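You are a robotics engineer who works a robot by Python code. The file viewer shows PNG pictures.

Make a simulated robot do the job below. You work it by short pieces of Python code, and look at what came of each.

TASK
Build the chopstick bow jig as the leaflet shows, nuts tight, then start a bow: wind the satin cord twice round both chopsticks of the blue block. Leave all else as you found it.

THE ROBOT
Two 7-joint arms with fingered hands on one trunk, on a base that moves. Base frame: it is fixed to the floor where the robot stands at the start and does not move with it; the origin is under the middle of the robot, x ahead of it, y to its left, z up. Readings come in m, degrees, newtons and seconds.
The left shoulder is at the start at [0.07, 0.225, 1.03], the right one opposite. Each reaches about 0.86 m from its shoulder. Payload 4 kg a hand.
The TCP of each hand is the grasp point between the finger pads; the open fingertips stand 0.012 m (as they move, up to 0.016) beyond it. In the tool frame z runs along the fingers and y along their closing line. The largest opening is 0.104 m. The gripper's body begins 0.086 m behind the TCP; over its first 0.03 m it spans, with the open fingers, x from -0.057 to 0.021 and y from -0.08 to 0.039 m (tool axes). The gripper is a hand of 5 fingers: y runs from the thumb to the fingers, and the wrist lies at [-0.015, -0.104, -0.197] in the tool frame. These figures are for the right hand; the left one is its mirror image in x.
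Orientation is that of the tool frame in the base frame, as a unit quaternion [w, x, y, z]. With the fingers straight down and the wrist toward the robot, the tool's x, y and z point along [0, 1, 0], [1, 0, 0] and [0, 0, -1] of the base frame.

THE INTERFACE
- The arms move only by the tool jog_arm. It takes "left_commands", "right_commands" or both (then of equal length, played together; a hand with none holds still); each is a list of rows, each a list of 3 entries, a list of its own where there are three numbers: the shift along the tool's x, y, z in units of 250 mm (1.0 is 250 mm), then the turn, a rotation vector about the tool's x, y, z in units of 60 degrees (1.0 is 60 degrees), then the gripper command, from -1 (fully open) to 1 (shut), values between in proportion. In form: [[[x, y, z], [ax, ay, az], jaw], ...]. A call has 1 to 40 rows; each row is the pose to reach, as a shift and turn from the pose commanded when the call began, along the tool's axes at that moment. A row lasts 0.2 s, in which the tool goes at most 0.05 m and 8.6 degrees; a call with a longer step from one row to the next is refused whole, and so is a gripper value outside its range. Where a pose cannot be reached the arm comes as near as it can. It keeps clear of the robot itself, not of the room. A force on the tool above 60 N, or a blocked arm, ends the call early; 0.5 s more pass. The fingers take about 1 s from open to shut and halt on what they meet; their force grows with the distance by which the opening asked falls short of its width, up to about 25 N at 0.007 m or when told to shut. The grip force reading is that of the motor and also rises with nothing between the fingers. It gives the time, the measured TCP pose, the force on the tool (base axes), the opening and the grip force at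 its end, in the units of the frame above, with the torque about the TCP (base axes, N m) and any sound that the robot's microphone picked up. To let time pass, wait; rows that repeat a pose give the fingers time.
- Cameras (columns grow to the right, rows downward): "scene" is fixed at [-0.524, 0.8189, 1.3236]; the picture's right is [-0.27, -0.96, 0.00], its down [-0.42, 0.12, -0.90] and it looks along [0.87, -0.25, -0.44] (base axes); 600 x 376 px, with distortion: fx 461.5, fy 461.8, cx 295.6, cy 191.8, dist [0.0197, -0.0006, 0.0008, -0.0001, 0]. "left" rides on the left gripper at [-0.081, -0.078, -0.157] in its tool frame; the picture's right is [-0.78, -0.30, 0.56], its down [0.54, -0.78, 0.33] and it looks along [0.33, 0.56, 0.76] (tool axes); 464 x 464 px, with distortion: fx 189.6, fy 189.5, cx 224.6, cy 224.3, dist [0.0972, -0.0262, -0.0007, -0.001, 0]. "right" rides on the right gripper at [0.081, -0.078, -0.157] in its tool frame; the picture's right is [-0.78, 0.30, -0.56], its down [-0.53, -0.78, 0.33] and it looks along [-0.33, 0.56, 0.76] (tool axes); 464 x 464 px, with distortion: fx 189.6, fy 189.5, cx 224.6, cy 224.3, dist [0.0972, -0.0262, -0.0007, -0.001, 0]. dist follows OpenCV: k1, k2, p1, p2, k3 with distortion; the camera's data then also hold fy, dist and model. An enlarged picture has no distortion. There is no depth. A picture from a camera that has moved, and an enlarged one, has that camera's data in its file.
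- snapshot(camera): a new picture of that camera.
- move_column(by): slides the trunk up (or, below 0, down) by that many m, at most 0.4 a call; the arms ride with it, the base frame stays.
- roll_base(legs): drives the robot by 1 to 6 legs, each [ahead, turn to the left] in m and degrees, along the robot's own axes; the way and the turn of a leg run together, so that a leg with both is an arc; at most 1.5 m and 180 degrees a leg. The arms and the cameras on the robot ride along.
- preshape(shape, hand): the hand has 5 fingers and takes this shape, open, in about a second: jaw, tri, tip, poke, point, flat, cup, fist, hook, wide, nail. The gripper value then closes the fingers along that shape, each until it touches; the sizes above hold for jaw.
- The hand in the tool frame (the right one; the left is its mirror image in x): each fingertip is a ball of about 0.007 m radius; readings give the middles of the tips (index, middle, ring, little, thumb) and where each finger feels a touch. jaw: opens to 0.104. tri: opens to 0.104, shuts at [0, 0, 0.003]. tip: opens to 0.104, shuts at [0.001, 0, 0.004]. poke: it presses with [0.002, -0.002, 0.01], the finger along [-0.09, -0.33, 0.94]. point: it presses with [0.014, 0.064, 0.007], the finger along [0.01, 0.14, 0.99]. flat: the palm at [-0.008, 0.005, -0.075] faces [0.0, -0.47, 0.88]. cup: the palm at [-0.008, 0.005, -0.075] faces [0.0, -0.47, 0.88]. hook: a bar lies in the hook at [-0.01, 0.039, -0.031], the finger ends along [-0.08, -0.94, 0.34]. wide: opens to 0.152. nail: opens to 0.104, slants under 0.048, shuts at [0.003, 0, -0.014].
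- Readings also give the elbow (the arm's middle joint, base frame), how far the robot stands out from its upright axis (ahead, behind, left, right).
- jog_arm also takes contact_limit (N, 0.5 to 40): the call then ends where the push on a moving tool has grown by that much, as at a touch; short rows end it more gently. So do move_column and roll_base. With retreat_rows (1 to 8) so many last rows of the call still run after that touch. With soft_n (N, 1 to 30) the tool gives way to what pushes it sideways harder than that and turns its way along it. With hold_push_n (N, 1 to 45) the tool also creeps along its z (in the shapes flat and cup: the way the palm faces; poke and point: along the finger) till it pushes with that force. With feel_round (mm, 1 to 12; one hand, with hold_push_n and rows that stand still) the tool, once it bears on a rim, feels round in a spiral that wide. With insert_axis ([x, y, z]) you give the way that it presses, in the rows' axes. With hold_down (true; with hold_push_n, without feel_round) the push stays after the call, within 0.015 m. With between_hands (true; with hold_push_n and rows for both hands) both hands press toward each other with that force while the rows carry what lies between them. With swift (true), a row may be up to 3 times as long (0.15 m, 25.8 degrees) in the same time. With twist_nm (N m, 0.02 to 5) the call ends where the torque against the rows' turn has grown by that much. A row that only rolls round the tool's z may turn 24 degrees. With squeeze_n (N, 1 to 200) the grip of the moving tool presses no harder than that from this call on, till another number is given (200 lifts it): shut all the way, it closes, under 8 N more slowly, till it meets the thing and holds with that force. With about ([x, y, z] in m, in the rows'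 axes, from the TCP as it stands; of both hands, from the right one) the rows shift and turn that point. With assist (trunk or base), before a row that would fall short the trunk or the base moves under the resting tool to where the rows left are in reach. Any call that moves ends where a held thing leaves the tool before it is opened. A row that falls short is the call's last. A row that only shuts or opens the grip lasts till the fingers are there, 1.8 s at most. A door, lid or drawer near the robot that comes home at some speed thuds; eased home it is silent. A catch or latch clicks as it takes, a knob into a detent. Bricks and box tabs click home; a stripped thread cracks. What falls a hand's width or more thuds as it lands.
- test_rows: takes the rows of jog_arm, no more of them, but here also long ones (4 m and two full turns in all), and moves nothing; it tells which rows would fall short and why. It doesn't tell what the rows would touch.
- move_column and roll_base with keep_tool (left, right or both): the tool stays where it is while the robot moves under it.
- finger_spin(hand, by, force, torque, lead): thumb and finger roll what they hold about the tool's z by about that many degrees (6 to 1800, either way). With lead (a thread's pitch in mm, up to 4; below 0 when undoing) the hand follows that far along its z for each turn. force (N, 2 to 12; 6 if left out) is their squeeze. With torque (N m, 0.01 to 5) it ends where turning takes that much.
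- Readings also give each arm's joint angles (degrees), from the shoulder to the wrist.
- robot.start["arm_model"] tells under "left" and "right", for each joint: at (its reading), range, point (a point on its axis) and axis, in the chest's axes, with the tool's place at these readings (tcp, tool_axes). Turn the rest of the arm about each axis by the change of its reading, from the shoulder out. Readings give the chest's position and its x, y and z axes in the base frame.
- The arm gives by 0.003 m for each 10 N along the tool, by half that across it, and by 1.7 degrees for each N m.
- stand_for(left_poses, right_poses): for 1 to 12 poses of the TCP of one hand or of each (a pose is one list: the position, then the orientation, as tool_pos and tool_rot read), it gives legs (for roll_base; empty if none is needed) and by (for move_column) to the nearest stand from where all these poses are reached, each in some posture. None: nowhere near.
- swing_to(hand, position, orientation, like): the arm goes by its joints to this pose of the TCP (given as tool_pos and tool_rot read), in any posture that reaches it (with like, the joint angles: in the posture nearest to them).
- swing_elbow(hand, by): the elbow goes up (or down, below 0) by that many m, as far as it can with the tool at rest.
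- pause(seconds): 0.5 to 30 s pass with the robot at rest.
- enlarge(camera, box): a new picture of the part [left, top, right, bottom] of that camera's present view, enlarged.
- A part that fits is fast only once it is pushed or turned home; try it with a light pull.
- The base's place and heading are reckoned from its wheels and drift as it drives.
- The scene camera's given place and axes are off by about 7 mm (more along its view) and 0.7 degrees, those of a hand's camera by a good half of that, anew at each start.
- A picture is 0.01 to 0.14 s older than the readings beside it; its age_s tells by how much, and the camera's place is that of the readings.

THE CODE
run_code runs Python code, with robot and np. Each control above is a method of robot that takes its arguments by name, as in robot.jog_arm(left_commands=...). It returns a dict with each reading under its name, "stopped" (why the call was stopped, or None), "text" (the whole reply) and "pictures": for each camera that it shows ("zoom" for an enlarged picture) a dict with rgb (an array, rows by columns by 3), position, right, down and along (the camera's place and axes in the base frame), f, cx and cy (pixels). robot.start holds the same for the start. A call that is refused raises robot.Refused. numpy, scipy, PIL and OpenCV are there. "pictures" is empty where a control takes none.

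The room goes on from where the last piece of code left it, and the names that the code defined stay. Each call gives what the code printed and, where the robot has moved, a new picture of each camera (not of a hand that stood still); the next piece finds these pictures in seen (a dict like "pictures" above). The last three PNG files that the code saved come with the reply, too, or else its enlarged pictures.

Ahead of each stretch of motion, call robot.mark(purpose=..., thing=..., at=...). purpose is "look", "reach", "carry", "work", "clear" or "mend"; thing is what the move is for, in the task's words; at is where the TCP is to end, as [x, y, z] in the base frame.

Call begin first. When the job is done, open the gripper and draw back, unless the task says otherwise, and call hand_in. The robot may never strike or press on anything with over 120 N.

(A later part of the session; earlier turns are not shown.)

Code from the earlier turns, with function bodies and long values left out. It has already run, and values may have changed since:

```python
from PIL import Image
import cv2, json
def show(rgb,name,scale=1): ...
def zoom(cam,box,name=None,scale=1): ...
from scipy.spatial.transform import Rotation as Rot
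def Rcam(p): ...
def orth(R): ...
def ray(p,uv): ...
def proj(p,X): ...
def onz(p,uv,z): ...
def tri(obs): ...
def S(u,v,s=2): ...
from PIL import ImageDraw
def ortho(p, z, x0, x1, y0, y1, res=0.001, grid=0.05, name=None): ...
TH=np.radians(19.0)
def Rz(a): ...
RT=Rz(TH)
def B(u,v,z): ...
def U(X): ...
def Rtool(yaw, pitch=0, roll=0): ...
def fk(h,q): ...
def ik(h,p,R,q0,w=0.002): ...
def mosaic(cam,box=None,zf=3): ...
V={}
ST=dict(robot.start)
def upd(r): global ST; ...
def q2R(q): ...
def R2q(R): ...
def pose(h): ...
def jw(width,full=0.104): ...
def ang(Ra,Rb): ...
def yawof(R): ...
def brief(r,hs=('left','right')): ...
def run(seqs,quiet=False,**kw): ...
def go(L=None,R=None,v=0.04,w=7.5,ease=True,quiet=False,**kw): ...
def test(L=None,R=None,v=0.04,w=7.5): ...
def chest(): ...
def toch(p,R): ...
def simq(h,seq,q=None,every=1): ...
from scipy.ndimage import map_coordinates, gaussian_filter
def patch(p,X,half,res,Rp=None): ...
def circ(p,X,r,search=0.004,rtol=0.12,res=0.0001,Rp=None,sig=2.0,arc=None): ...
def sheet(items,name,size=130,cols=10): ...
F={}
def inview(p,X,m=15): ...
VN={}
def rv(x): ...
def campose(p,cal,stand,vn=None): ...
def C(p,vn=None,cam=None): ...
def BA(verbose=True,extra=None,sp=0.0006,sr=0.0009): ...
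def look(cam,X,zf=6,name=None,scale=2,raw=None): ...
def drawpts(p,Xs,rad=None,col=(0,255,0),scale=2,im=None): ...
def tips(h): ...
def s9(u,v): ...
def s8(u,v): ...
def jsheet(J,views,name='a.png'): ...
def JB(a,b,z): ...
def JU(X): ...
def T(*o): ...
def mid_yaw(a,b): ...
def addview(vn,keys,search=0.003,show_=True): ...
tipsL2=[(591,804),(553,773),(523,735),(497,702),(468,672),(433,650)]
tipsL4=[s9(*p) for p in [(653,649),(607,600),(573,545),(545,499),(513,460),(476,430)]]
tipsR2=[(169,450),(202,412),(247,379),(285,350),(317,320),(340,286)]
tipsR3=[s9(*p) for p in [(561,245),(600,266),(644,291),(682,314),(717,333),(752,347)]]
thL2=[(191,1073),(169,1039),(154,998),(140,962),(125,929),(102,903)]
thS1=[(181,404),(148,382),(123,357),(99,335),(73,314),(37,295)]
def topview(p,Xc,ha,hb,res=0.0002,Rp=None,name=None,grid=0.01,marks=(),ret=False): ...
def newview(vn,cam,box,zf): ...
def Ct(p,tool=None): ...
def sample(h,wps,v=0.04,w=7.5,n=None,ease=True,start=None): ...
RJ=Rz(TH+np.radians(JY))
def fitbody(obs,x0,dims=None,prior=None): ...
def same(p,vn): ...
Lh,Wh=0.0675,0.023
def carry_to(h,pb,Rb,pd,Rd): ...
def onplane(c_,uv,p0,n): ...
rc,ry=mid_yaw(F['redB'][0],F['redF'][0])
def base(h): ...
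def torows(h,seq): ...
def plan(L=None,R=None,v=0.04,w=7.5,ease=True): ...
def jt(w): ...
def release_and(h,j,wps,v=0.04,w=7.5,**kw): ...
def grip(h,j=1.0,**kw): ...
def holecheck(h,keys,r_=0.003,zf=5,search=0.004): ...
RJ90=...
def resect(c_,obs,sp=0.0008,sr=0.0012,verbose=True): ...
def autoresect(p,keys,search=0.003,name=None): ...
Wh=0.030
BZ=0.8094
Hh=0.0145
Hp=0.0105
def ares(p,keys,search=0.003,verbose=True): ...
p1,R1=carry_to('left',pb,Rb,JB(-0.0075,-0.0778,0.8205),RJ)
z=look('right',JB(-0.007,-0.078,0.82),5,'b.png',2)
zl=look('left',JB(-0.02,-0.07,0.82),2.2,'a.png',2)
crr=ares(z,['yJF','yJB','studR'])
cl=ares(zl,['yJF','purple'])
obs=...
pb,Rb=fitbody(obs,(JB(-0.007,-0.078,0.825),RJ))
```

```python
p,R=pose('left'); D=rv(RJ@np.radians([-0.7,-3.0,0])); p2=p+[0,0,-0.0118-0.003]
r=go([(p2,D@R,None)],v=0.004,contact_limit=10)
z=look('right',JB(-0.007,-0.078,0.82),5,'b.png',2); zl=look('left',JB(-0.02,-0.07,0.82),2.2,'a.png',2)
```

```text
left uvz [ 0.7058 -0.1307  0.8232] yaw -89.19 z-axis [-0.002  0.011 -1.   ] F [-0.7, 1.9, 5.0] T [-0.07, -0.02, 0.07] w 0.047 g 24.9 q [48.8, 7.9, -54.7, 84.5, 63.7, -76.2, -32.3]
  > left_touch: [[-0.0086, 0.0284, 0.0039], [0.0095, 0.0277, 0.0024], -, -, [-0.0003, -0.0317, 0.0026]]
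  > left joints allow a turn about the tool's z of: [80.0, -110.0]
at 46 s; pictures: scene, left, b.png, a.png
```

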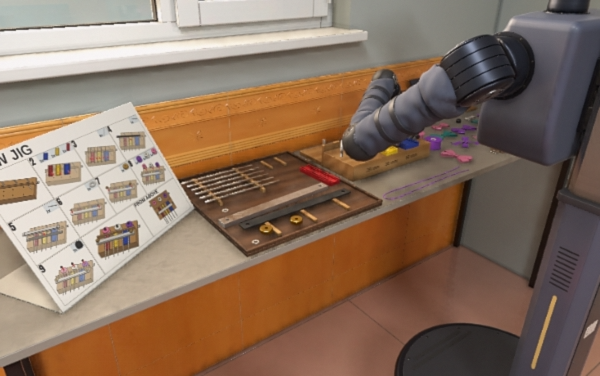

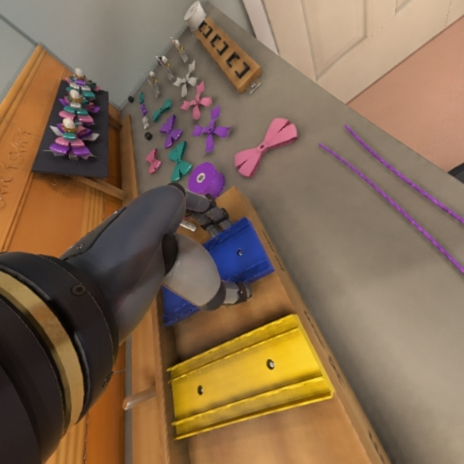

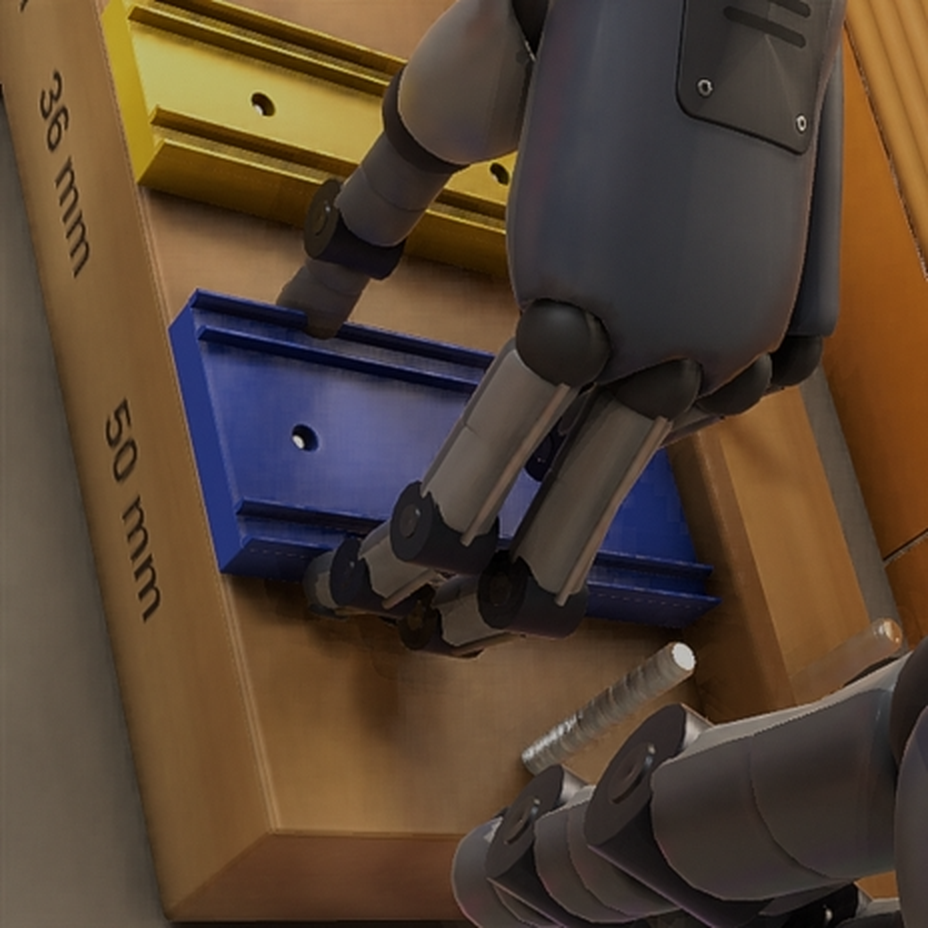

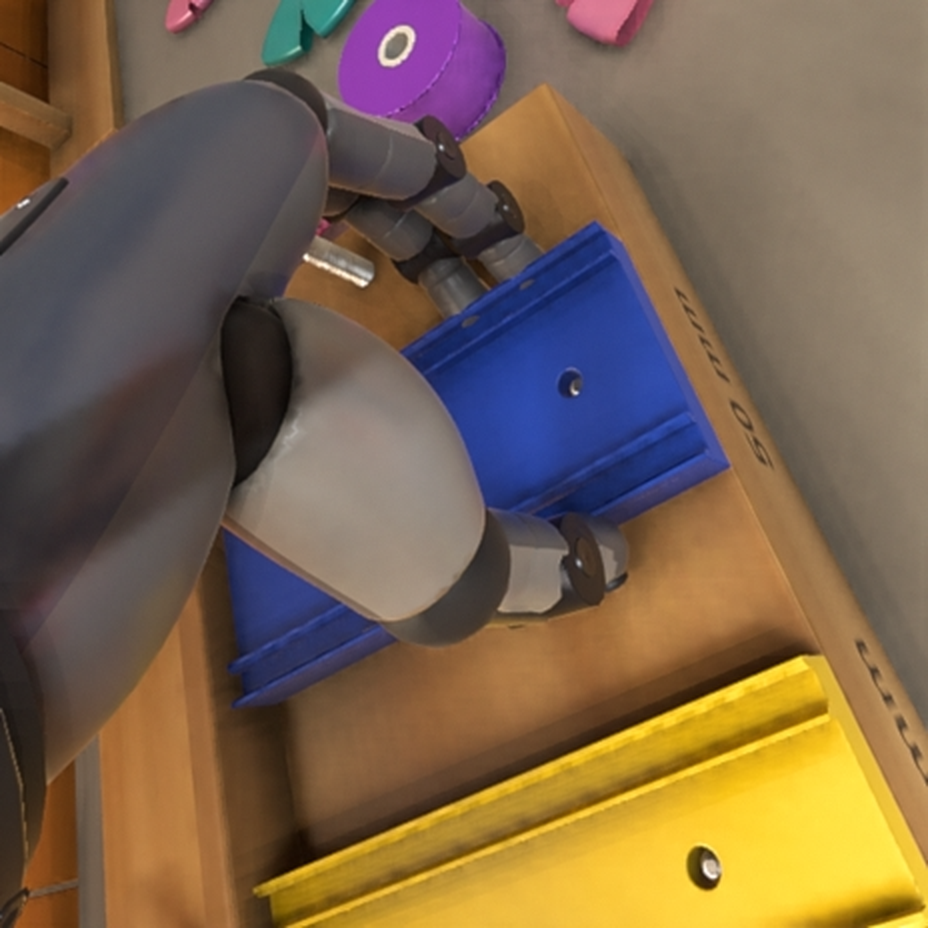

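```python
Rr=Rtool(ry-90); gR=rc+0.020*Rr[:,0]-0.002*Rr[:,1]
p,R=base('left')
robot.mark(purpose='reach',thing='red block',at=list(np.r_[gR[:2],0.784]))
wl=[(p+[0,0,0.035],R,None,0.02),(JB(-0.04,0.02,0.893),RJ90,None),(JB(-0.01,0.18,0.895),Rr,jt(0.046)),(np.r_[gR[:2],0.865],Rr,jt(0.042)),(np.r_[gR[:2],0.802],Rr,None,0.025)]
r=release_and('left',jw(0.064),wl); print(ST['left_fingertips'])
o=holecheck('left',['redF','barR'])
zl=look('left',pose('left')[0],2.5,'a.png',2)
z=look('right',JB(-0.007,-0.03,0.82),4,'b.png',2)
```

```text
left uvz [0.7565 0.1938 0.8004] yaw -85.10 z-axis [ 0.  0. -1.] F [-0.1, 0.3, -0.5] T [-0.01, 0.01, -0.01] w 0.0438 g 0.1 q [40.0, 39.9, -34.5, 80.8, 84.6, -82.9, -65.0]
  > left joints allow a turn about the tool's z of: [120.0, -170.0]
[[-0.0093, 0.0281, 0.0036], [0.0091, 0.0293, 0.0037], [0.0244, -0.0074, -0.0559], [0.0361, -0.0082, -0.0615], [-0.0007, -0.0298, 0.004]]
redF [-0.14 -1.24  0.  ] r 3.02 s 1.08
barR [ 0.08 -1.64  0.  ] r 4.66 s 1.33
at 51 s; pictures: scene, left, c.png, a.png, b.png
```

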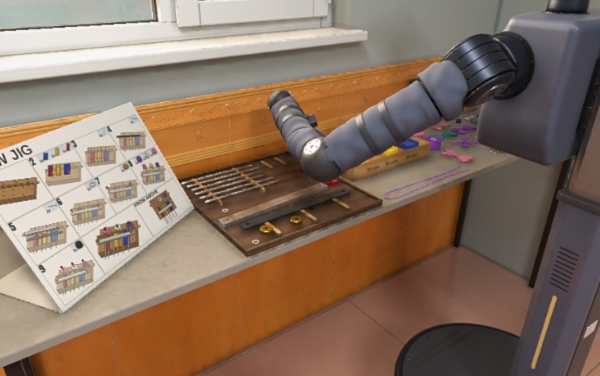

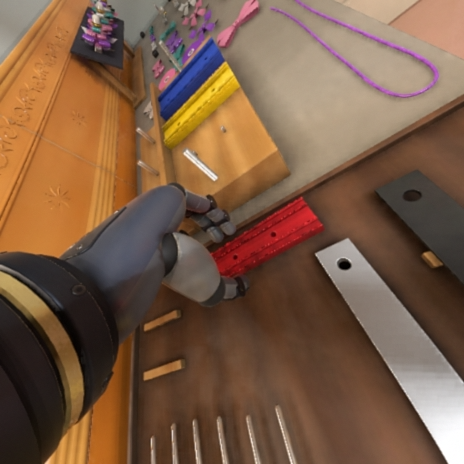

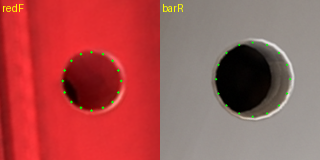

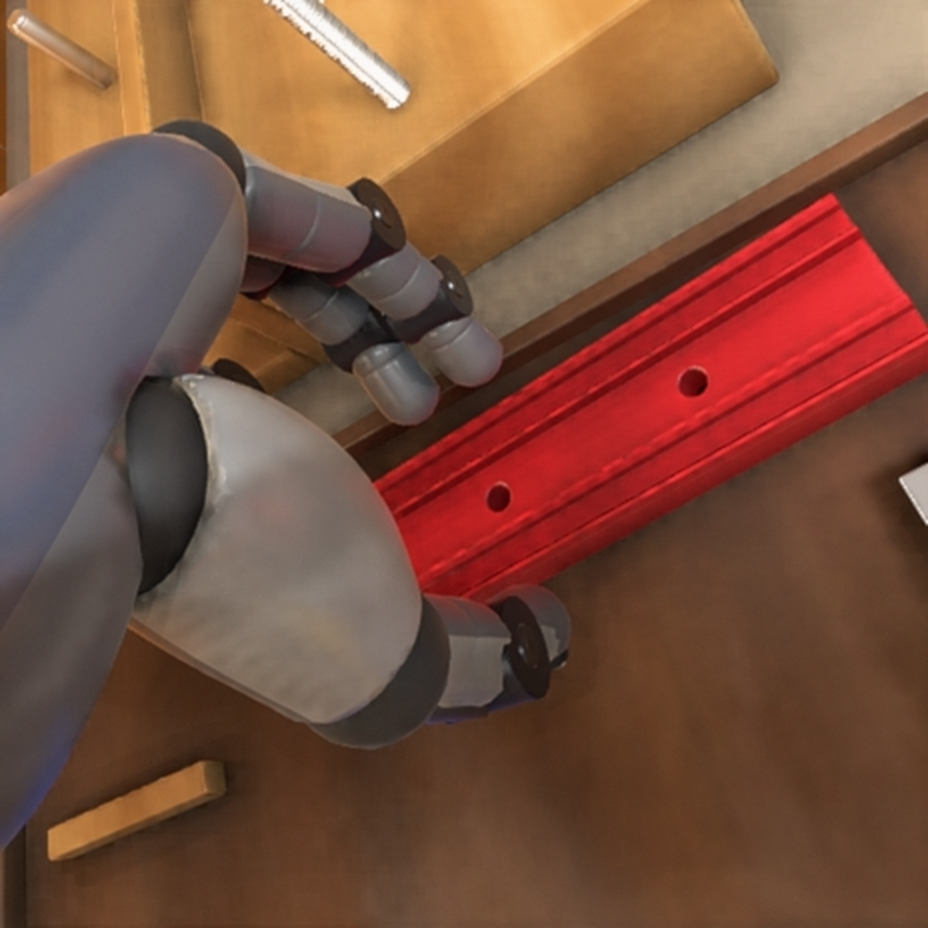

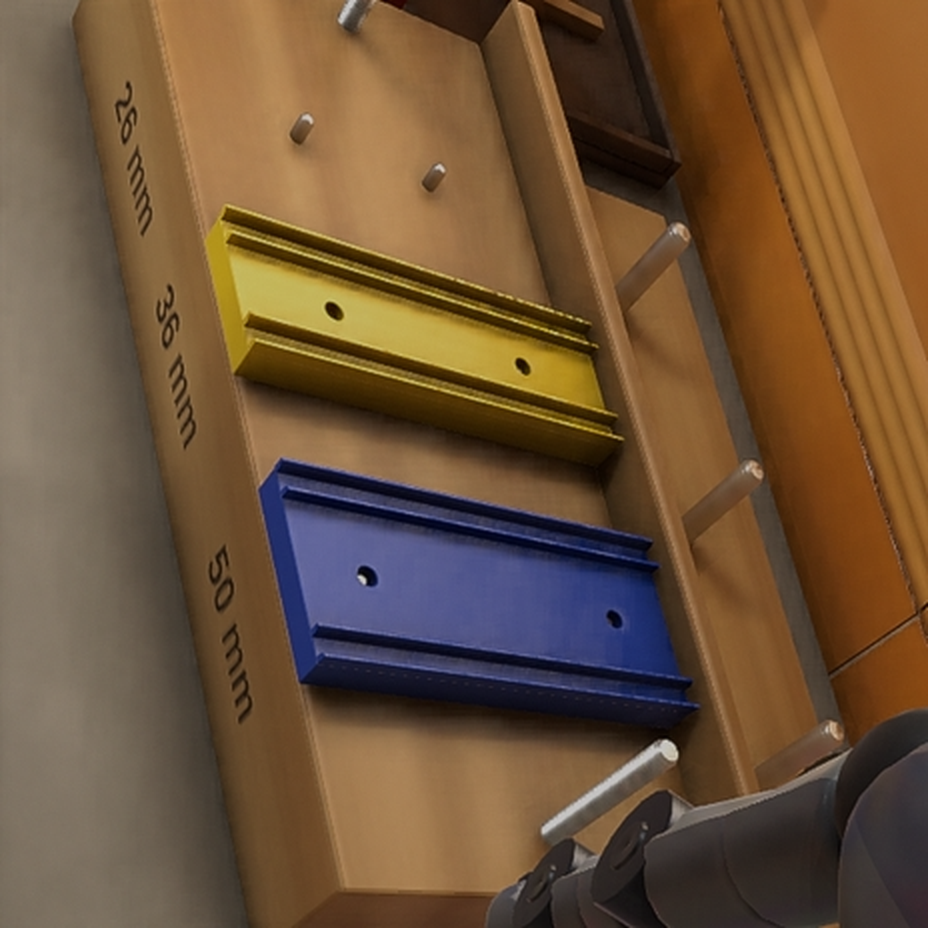

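```python
off=o['redF']-F['redF'][0]; g=rc+off+0.019*Rr[:,0]-0.0027*Rr[:,1]; g[2]=0.7838
r=go([(g+[0,0,0.010],Rr,None),(g,Rr,None)],v=0.005,contact_limit=4)
if not r['stopped']:
    r=grip('left',squeeze_n=15); p,R=pose('left')
    ob=holecheck('left',['redF','redB'],search=0.005)
    c_,y_=mid_yaw(ob['redB'],ob['redF']); pb=np.r_[c_[:2],0.7673]; Rb=Rz(TH+np.radians(y_)); print('in tool',R.T@(pb-p),y_)
    hov,Rh=carry_to('left',pb,Rb,JB(-0.0073-0.003,0.088,0.8235),RJ)
    robot.mark(purpose='carry',thing='red block',at=list(hov+[0,0,-0.014]))
    wl=[(p+[0,0,0.04],R,None,0.015),(p+[0,0,0.105],R,None),(hov+RJ@[-0.003,0.015,0.055],Rh,None,0.03),(hov+RJ@[-0.002,0,0.025],Rh,None,0.025),(hov,Rh,None,0.012)]
    if ST['left_width']>0.025:
        r=go(wl)
        z=look('right',JB(-0.007,0.06,0.82),5,'b.png',2); zl=look('left',JB(-0.02,0.07,0.82),2.2,'a.png',2)
```

```text
left uvz [0.7574 0.1907 0.785 ] yaw -84.51 z-axis [ 0.  0. -1.] F [-0.4, 0.1, 1.9] T [-0.01, -0.01, 0.01] w 0.0436 g 0.0 q [38.8, 39.2, -34.9, 79.9, 83.7, -81.2, -65.7]
  > left_touch: [[-0.0092, 0.0331, 0.0077], [0.006, 0.0338, 0.0076], -, -, -]
  > left joints allow a turn about the tool's z of: [120.0, -170.0]
left uvz [0.7566 0.1918 0.7846] yaw -84.51 z-axis [ 0.  0. -1.] F [-0.4, 0.0, -0.2] T [-0.03, 0.01, 0.02] w 0.0313 g 15.4 q [38.7, 39.2, -34.9, 79.9, 83.7, -81.1, -65.7]
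  > left_mean force: [0.06, 0.15, 0.52]
  > left_touch: [[-0.0084, 0.0174, 0.0044], [0.0089, 0.0176, 0.0043], -, -, [0.0003, -0.0182, 0.0028]]
  > right_mean force: [-0.2, 0.09, 0.09]
  > left joints allow a turn about the tool's z of: [120.0, -170.0]
redF [ 0.72 -0.28  0.  ] r 3.03 s 1.04
redB [0.6 1.1 0. ] r 3.00 s 1.04
in tool [-0.019   0.0013  0.0173] 6.6180455695206355
left uvz [0.7528 0.0399 0.8404] yaw -90.00 z-axis [-0.002  0.    -1.   ] F [0.8, -0.1, -1.1] T [-0.03, 0.01, -0.02] w 0.0309 g 14.9 q [47.5, 25.6, -42.5, 85.8, 77.1, -83.9, -49.5]
  > left_touch: [[-0.0087, 0.0181, 0.004], [0.0084, 0.0186, 0.0039], -, -, [-0.0002, -0.0178, 0.0032]]
  > left joints allow a turn about the tool's z of: [130.0, -130.0]
at 57 s; pictures: scene, left, c.png, b.png, a.png
```

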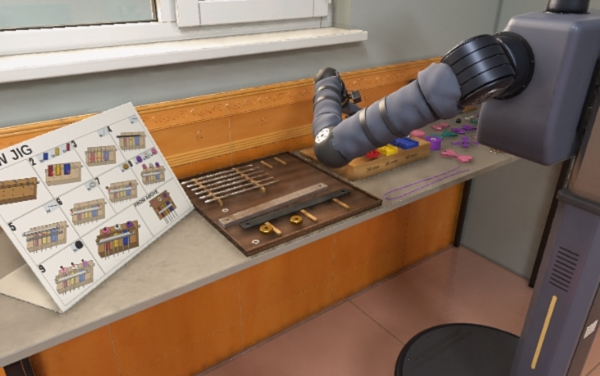

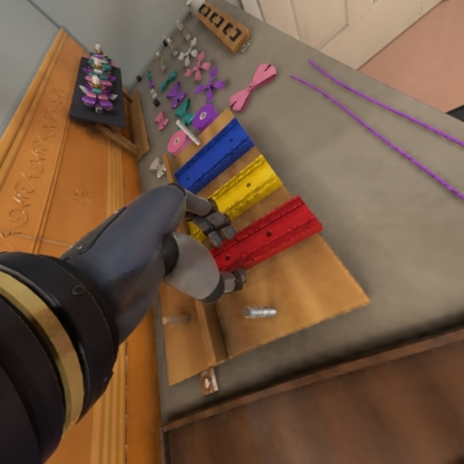

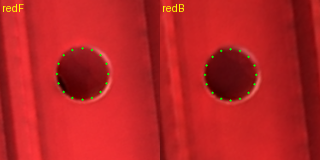

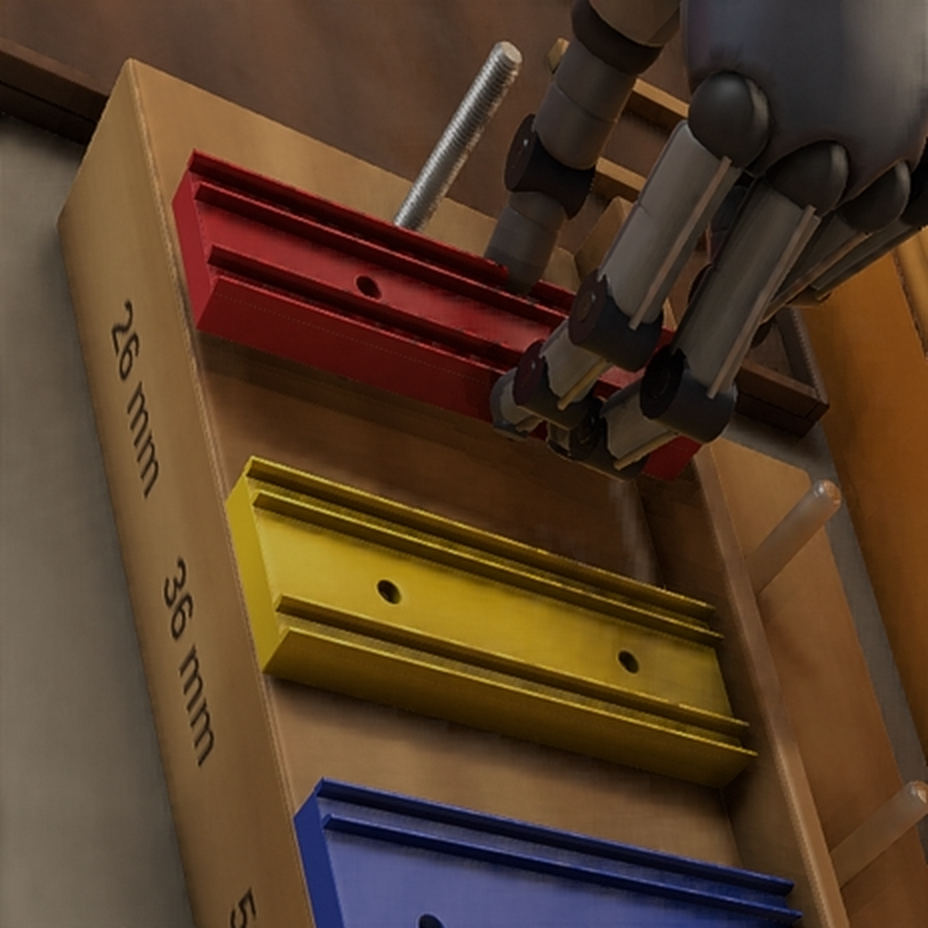

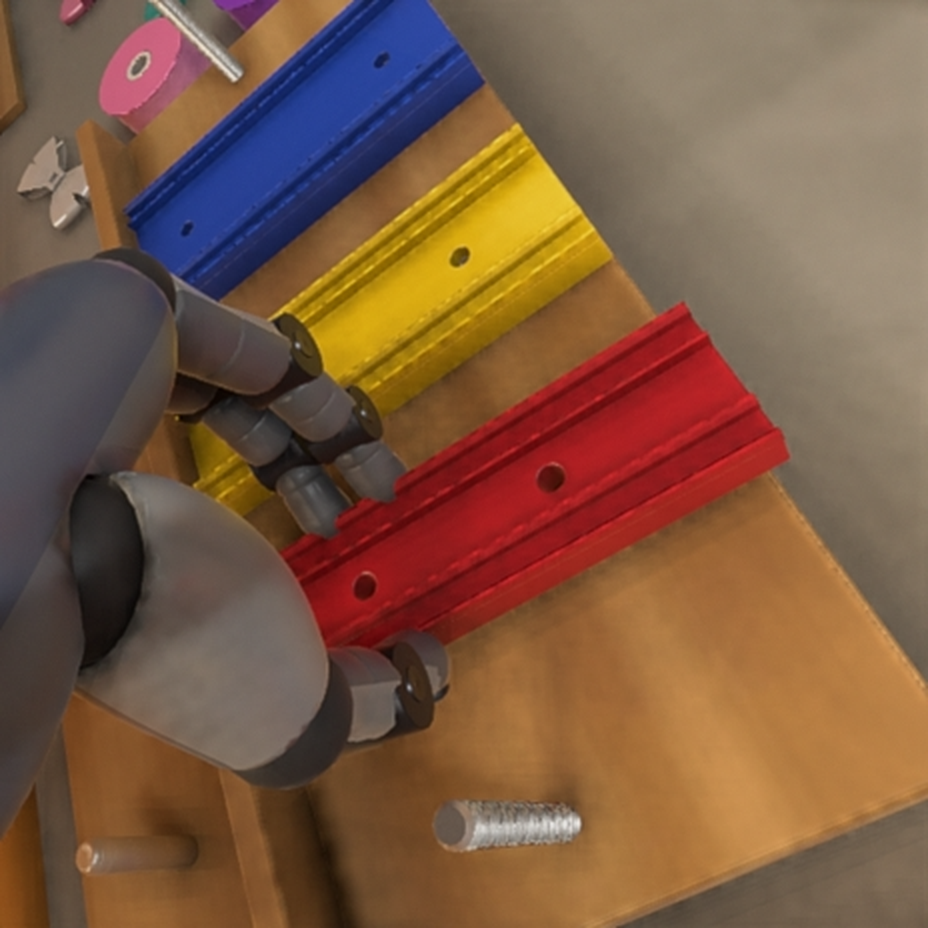

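```python
crr=ares(z,['yJF','yJB','studL']); 
for k,a_ in (('yJF',-0.0423),('yJB',0.0277)): print(k,JU(circ(crr,F[k][0],0.003)['X']))
cl=ares(zl,['yJF','studL','sp1','pink'])
Wh=0.018
obs=[(cl,S(551,478),(-.025,0,Hp)),(cl,S(365,585),(.025,0,Hp)),(cl,S(683,301),(-Lh,-Wh,Hh)),(cl,S(789,457),(-Lh,Wh,0)),
(crr,S(369,286),(-.025,0,Hp)),(crr,S(194,151),(-Lh,Wh,Hh)),(crr,S(172,201),(-Lh,Wh,0)),(crr,S(197,327),(-Lh,-Wh,0)),(crr,S(673,481),(Lh,-Wh,0))]
pb,Rb=fitbody(obs,(JB(-0.007,0.088,0.825),RJ)); print(JU(pb),np.degrees(Rot.from_matrix(RJ.T@Rb).as_rotvec()))
```

```text
resect shift [0.07 0.4  0.94] [ 0.09 -0.01 -0.02] res [-0.06  0.   -0.05 -0.01  0.17 -0.05]
yJF [-0.0421  0.0119  0.82  ]
yJB [0.0282 0.0119 0.82  ]
resect shift [-0.14  0.96 -0.26] [ 0.08 -0.02  0.02] res [ 0.15  0.07  0.07 -0.07 -0.21  0.02  0.01  0.06]
res mm [-0.23 -0.14 -0.34  0.39 -0.15 -0.28  0.46  0.2   0.   -0.    0.   -0.66 -0.29  0.4  -0.13  0.32  0.13  0.21]
[-0.0116  0.0894  0.8235] [ 0.3651 -2.6581 -0.3242]
at 57 s; pictures: none, as the robot has not moved
```

```python
p1,R1=carry_to('left',pb,Rb,JB(-0.0073,0.088,0.822),RJ); p2=p1+[0,0,BZ-0.822-0.003]
r=go([(p1,R1,None),(p2,R1,None)],v=0.004,w=2.5,contact_limit=9)
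print('block bottom ~',pose('left')[0][2]-p1[2]+0.822)
z=look('right',JB(-0.007,0.06,0.82),5,'b.png',2); zl=look('left',JB(-0.02,0.07,0.82),2.2,'a.png',2)
```

```text
left uvz [0.7572 0.0403 0.8247] yaw -89.52 z-axis [-0.048 -0.008 -0.999] F [-0.7, 0.7, 4.1] T [-0.03, 0.01, 0.03] w 0.0314 g 14.8 q [47.7, 23.9, -42.7, 80.6, 78.1, -83.9, -51.5]
  > left_touch: [[-0.0077, 0.0183, 0.0042], [0.0095, 0.0177, 0.0048], -, -, [0.0004, -0.0182, 0.0027]]
  > left joints allow a turn about the tool's z of: [120.0, -130.0]
block bottom ~ 0.8086786225629137
at 59 s; pictures: scene, left, b.png, a.png
```

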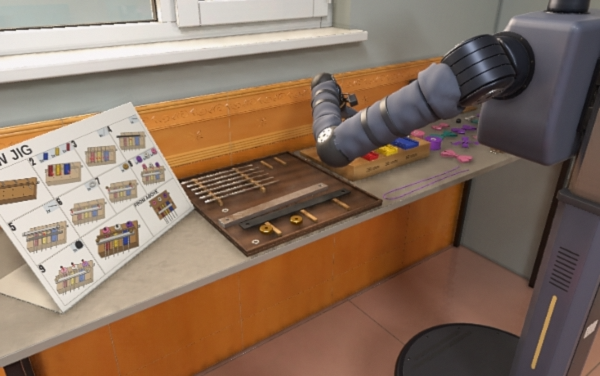

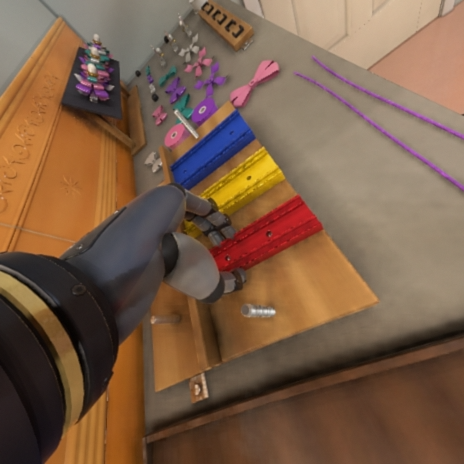

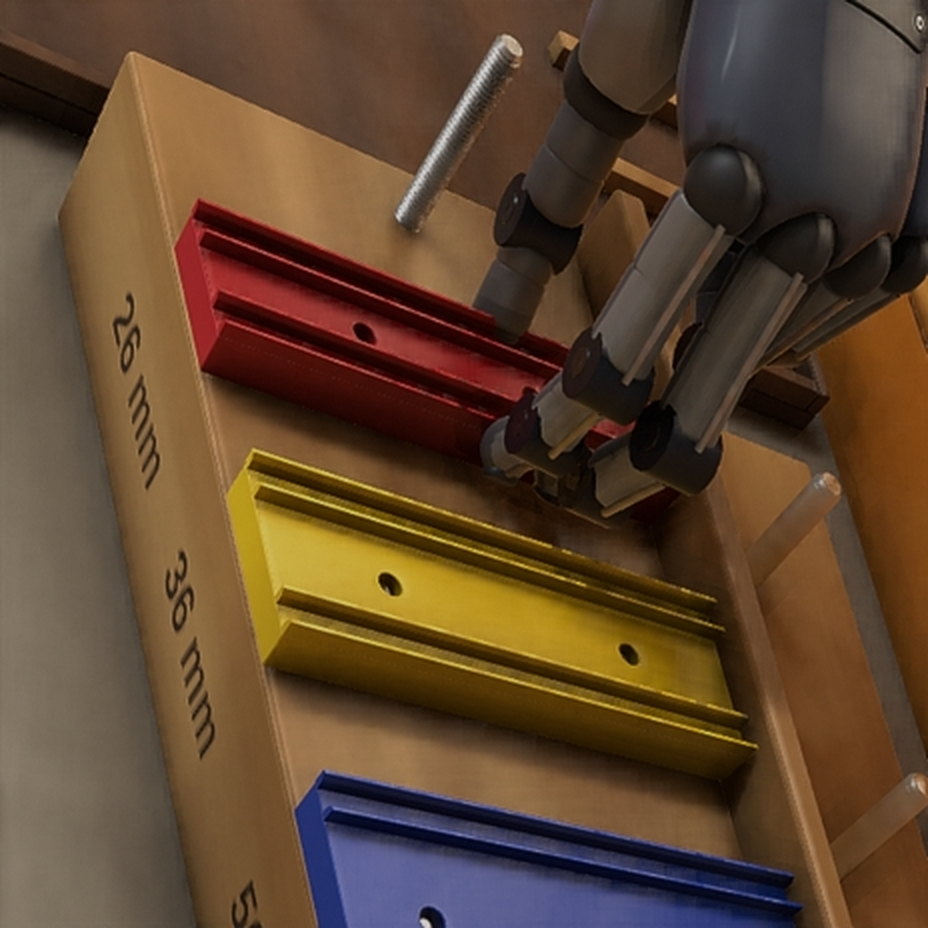

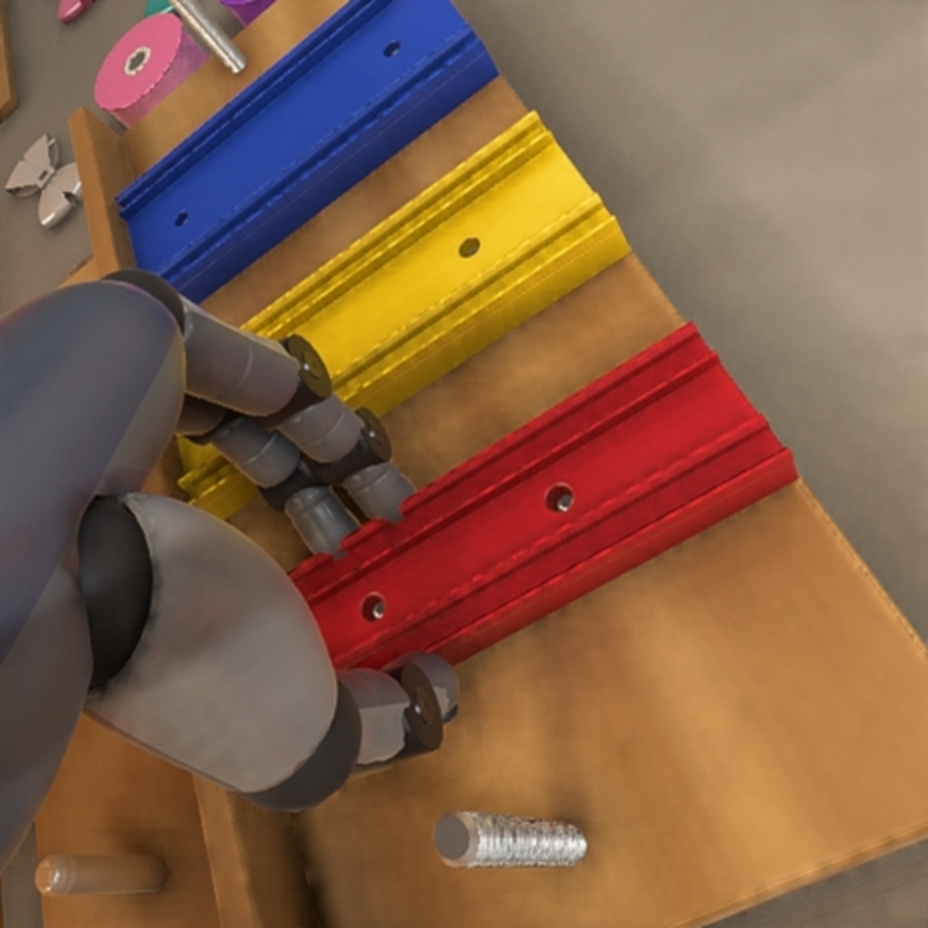

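```python
CV={vn:C(p,vn) for vn,p in V.items() if vn in VN or vn[0]=='S'}
STK=[]
for i in range(6):
    a,e=T(('L2',tipsL2[i]),('L4',tipsL4[i]),('R2',tipsR2[i]),('R3',tipsR3[i])); b,e2=T(('L2',thL2[i]),('S1',thS1[i])); b[2]=a[2]=0.7823; STK.append((b,a))
def stickgrip(i,pitch=20):
    b,a=STK[i]; ub,ua=U(b),U(a); vg=0.3915+0.021*(ua[0]-0.757); t=(ub[1]-vg)/(ub[1]-ua[1]); X=b+(a-b)*t
    R=Rtool(mid_yaw(b,a)[1]-90,pitch); return X-0.0032*R[:,2],R,X
for i in range(6): print(U(stickgrip(i)[2]),yawof(stickgrip(i)[1]),np.linalg.norm(stickgrip(i)[2]-STK[i][0]))
g,Rg,X=stickgrip(0); print(RT.T@Rg[:,2])
p,R=base('left')
wl=[(p+[0,0,0.035],R,None,0.02),(JB(0.0,0.10,0.895),Rtool(-80),None),(B(0.73,0.22,0.89),Rtool(-45,10),jt(0.02)),(g-0.06*Rg[:,2]+B(0,-0.015,0),Rg,jt(0.0105)),(g-0.018*Rg[:,2],Rg,None,0.02)]
test(wl)
robot.mark(purpose='reach',thing='first chopstick',at=list(g))
r=release_and('left',jw(0.042),wl); print(ST['left_fingertips'],U(ST['left_elbow']))
z=look('right',pose('left')[0],6,'b.png',2); zl=look('left',pose('left')[0],3,'a.png',2); zs=look('scene',pose('left')[0],6,'c.png',2)
```

```text
[0.7582 0.3916 0.7823] 1.1003236132492467 0.14697135992284227
[0.784  0.3921 0.7823] 1.3112699376927746 0.14998351402443355
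[0.8125 0.3927 0.7823] 1.2490548914271067 0.1481601495085521
[0.839  0.3933 0.7823] 1.057081659823764 0.14701518603181934
[0.8658 0.3938 0.7823] 0.9362959565916347 0.14712640990725578
[0.8931 0.3944 0.7823] 1.2838339654936575 0.15292801277690116
[ 0.342   0.0066 -0.9397]
18 rows: every row is in reach
left fingertips at the last pose, as now bent (base frame): [[0.608, 0.615, 0.805], [0.602, 0.631, 0.805], [0.55, 0.63, 0.861], [0.544, 0.64, 0.865], [0.564, 0.608, 0.791]]
left uvz [0.7526 0.3925 0.7998] yaw 0.85 z-axis [ 0.342  0.005 -0.94 ] F [-0.1, 0.9, 0.2] T [0.0, 0.01, -0.02] w 0.0126 g 0.1 q [-7.2, 46.4, 6.1, 104.8, 37.2, -41.0, 11.9]
  > left joints allow a turn about the tool's z of: [190.0, -240.0]
[[-0.0079, 0.0131, 0.0045], [0.009, 0.0135, 0.004], [0.025, -0.007, -0.0563], [0.0358, -0.0076, -0.0624], [0.0001, -0.0144, 0.0028]] [0.2795 0.4268 0.9214]
at 64 s; pictures: scene, left, b.png, a.png, c.png
```

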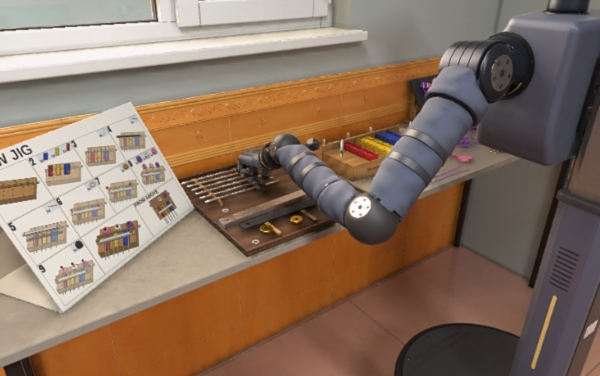

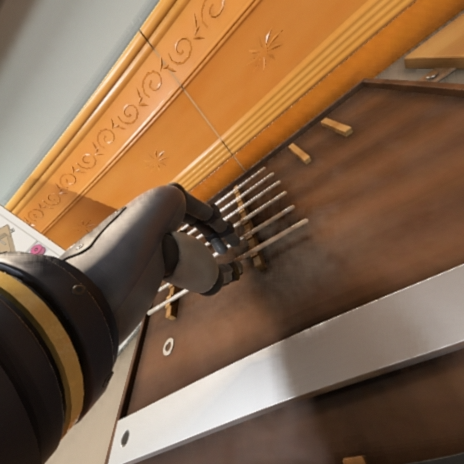

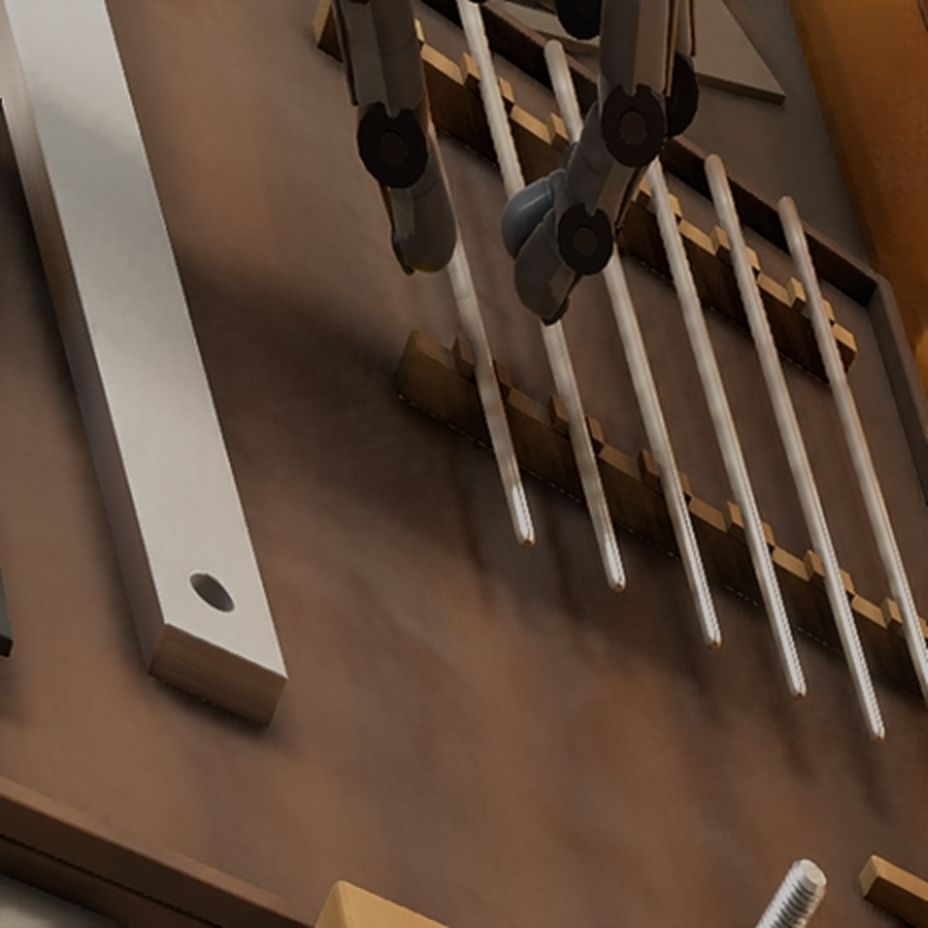

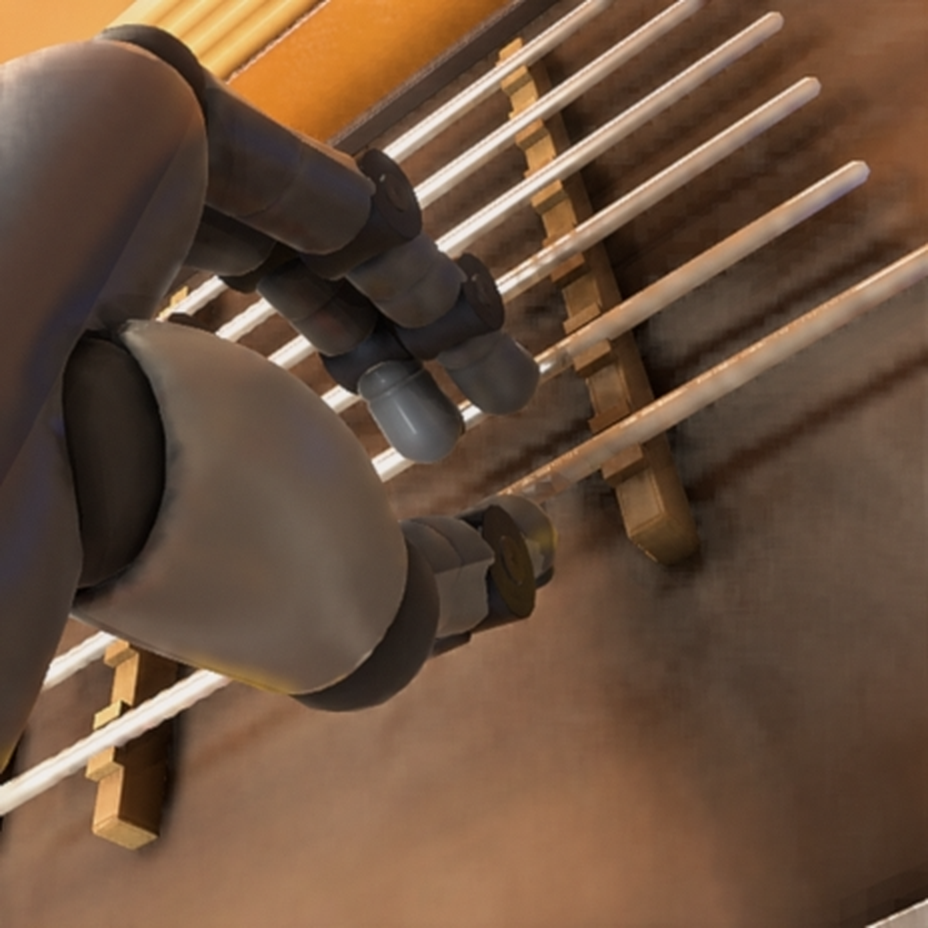

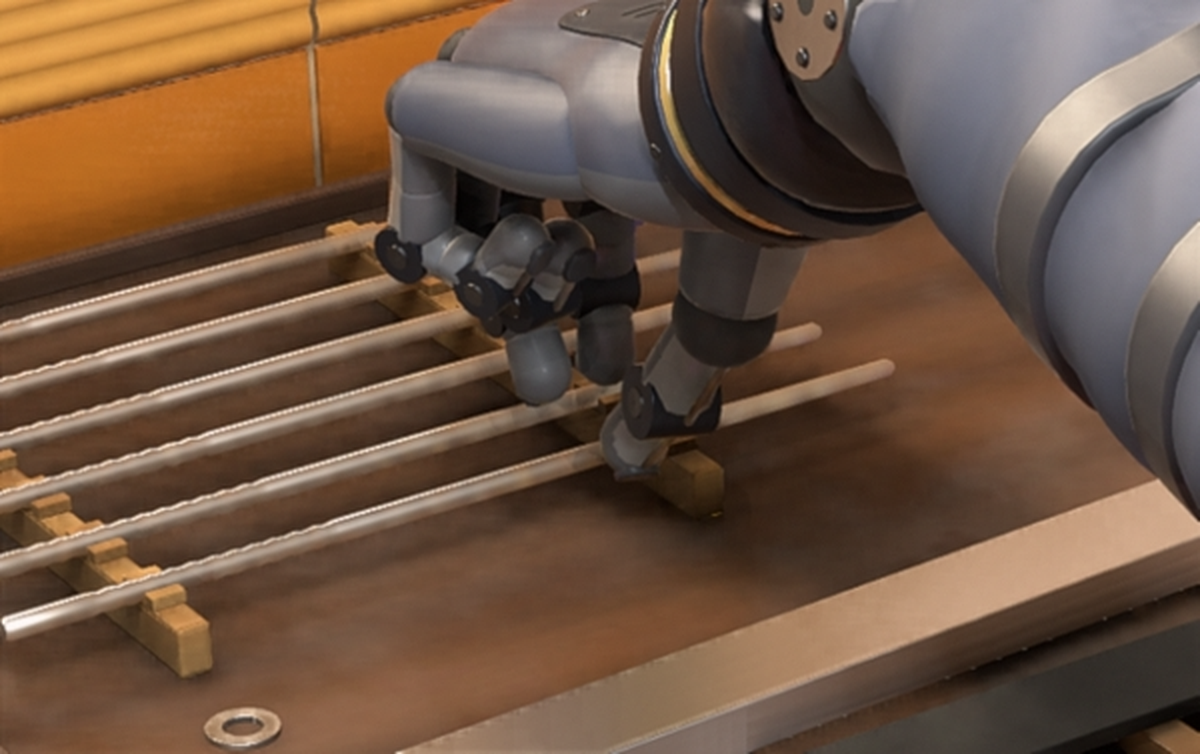

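```python
def edgepair(c_,P,d,dia,search=0.003,hl=0.004,tol=0.0008):
    n=np.cross(d,P-c_['position']); n/=np.linalg.norm(n); res=0.00005; half=search+dia/2+0.0015
    t=np.arange(-half,half,res); s=np.linspace(-hl,hl,21)
    Q=P+s[:,None,None]*d+t[None,:,None]*n; uv=proj(c_,Q.reshape(-1,3)).astype(np.float32); h,w=c_['rgb'].shape[:2]
    if uv.min()<2 or uv[:,0].max()>w-3 or uv[:,1].max()>h-3: return None
    im=cv2.remap(np.asarray(c_['rgb']).astype(np.uint8),uv[:,0].reshape(21,-1),uv[:,1].reshape(21,-1),cv2.INTER_CUBIC)
    pr=np.sqrt(im.astype(float)+8).mean(0); g=np.linalg.norm(gaussian_filter(pr,(4,0),order=(1,0)),axis=1)
    best=(-1,0,0)
    for wd in np.arange(int((dia-tol)/res),int((dia+tol)/res)+1):
        sc=np.sqrt(g[:-wd]*g[wd:]); cen=t[:-wd]+wd*res/2; sc=np.where(abs(cen)<=search,sc,0); i=sc.argmax()
        if sc[i]>best[0]: best=(sc[i],cen[i],wd*res)
    vis=cv2.resize(im,(im.shape[1],60),interpolation=cv2.INTER_LINEAR)
    for e in (-.5,.5): x=int((best[1]+e*best[2]+half)/res); vis[:14,x]=(0,255,0); vis[-14:,x]=(0,255,0)
    return dict(P=P,n=n,t=best[1],w=best[2],s=best[0],vis=vis)
SL=0.2275
def sdia(s): return 0.0058-0.0012*s/SL
def stickscan(c_,A,Bt,ss,search=0.003):
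    d=(Bt-A)/np.linalg.norm(Bt-A); out=[]
    for s in ss:
        e=edgepair(c_,A+d*s,d,sdia(s),search)
        if e: e['st']=s; out.append(e)
    return out
def scansheet(es,name):
    ims=[]
    for e in es:
        t=Image.fromarray(e['vis']).resize((200,60)); ImageDraw.Draw(t).text((2,22),'%d t%.1f w%.1f s%.2f'%(e['st']*1e3,e['t']*1e3,e['w']*1e3,e['s']),fill=(255,255,0)); ims.append(t)
    im=Image.new('RGB',(1200,62*((len(ims)+5)//6)))
    for i,t in enumerate(ims): im.paste(t,((i%6)*200,(i//6)*62))
    im.save(name)
ml=mosaic('left',[130,200,330,330],5); ct=Ct(ml)
es=stickscan(ct,*STK[0],[0.01,0.02,0.055,0.16,0.185,0.2,0.215]); es2=stickscan(C(zs),*STK[0],[0.01,0.06,0.08,0.1,0.12,0.2,0.215]); es3=stickscan(C(z),*STK[0],[0.14,0.185,0.2,0.215])
scansheet(es+es2+es3,'a.png')
topview(ct,np.r_[X[:2],0.7823],0.04,0.1,0.00015,Rz(TH+np.radians(1.1)),'b.png',marks=[(t-Rg[:,2]*((t[2]-0.7823)/Rg[2,2]),0.007) for t in np.array(tips('left'))[[0,1,4]]])
```

```text
at 64 s; pictures: a.png, b.png
```

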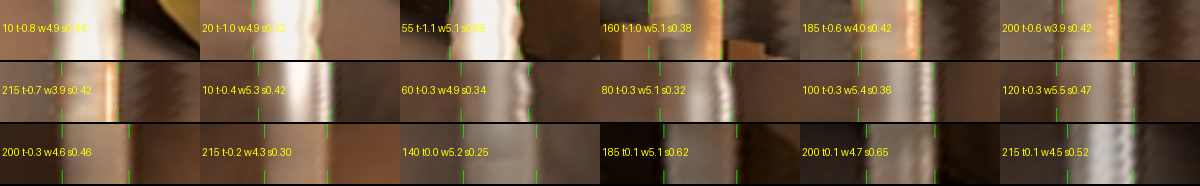

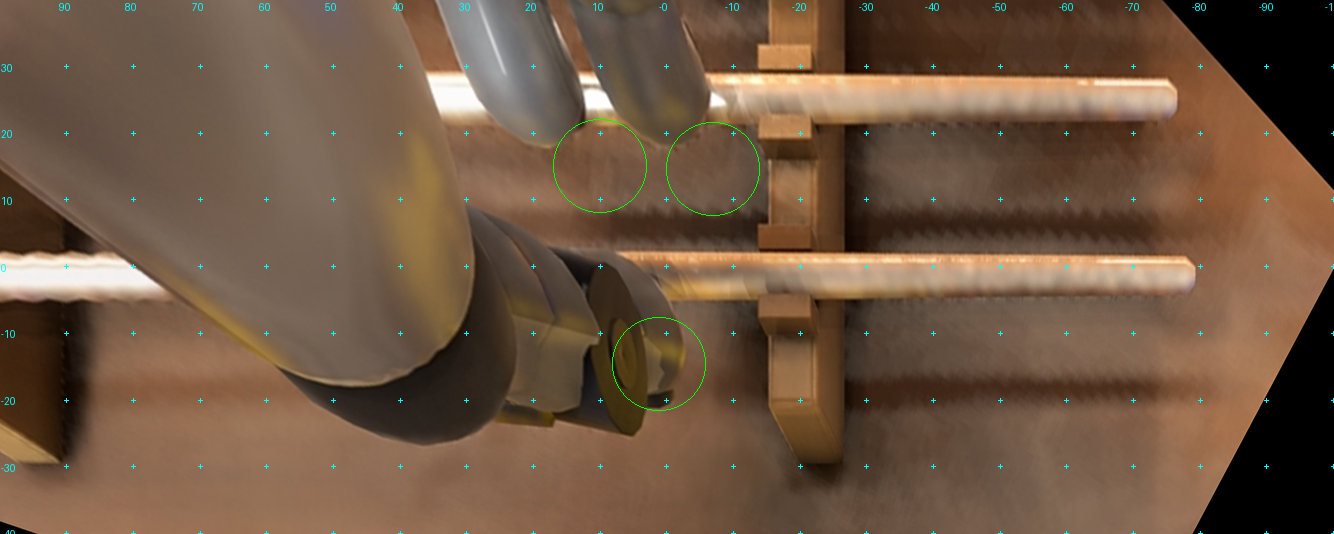

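```python
def sdia(s): return 0.0051 if s<0.165 else 0.0051-0.001*(s-0.165)/0.06
g1=g+B(-0.0011,0.0007,0)
r=go([(g1-0.009*Rg[:,2],Rg,None),(g1,Rg,None)],v=0.005,contact_limit=3)
if not r['stopped']:
    r=grip('left',squeeze_n=15); print(ST['left_fingertips'])
    p,R=base('left')
    robot.mark(purpose='carry',thing='first chopstick',at=list(JB(-0.087,0.101,0.829)))
    r=go([(p+[0,0,0.012],R,None,0.006),(p+[0,0,0.035],R,None,0.012)]); print(ST['left_fingertips'])
z=look('right',pose('left')[0],6,'b.png',2); zl=look('left',pose('left')[0],1.7,'a.png',2); zs=look('scene',pose('left')[0]+B(0,0.04,0),5,'c.png',2)
```

```text
left uvz [0.7556 0.3904 0.7864] yaw 0.83 z-axis [ 0.341  0.006 -0.94 ] F [0.5, 0.3, -0.3] T [0.0, 0.03, -0.02] w 0.0126 g 0.1 q [-6.7, 45.4, 4.7, 102.8, 36.5, -39.2, 11.0]
  > left joints allow a turn about the tool's z of: [20.0, -240.0]
left uvz [0.7551 0.3921 0.7862] yaw 0.85 z-axis [ 0.342  0.005 -0.94 ] F [0.9, 1.4, -0.1] T [0.0, 0.02, 0.02] w 0.002 g 10.4 q [-6.7, 45.4, 4.8, 102.7, 36.5, -39.2, 11.1]
  > left_mean force: [0.53, 0.82, 0.33]
  > left_touch: [[-0.0116, 0.0028, 0.0031], [0.0091, 0.0019, 0.004], -, -, [0.0004, -0.0026, 0.0033]]
  > right_mean force: [-0.05, 0.1, 0.12]
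  > left joints allow a turn about the tool's z of: [20.0, -240.0]
[[-0.0093, 0.007, 0.0032], [0.009, 0.0068, 0.0037], [0.0243, -0.0065, -0.0606], [0.0364, -0.0074, -0.0663], [-0.0005, -0.0074, 0.001]]
left uvz [0.7558 0.3914 0.8201] yaw 0.85 z-axis [ 0.342  0.005 -0.94 ] F [-0.5, 0.5, -0.6] T [0.0, -0.02, 0.0] w 0.002 g 10.0 q [-6.1, 47.8, 6.8, 106.7, 37.9, -43.9, 13.1]
  > left_touch: [[-0.0094, 0.0022, 0.003], [0.0091, 0.0025, 0.0044], -, -, [-0.0003, -0.0035, 0.0024]]
  > left joints allow a turn about the tool's z of: [190.0, -240.0]
[[-0.0086, 0.0061, 0.0045], [0.009, 0.0068, 0.0037], [0.0248, -0.0047, -0.0659], [0.0368, -0.005, -0.0707], [0.0003, -0.0087, 0.0023]]
at 69 s; pictures: scene, left, b.png, a.png, c.png
```

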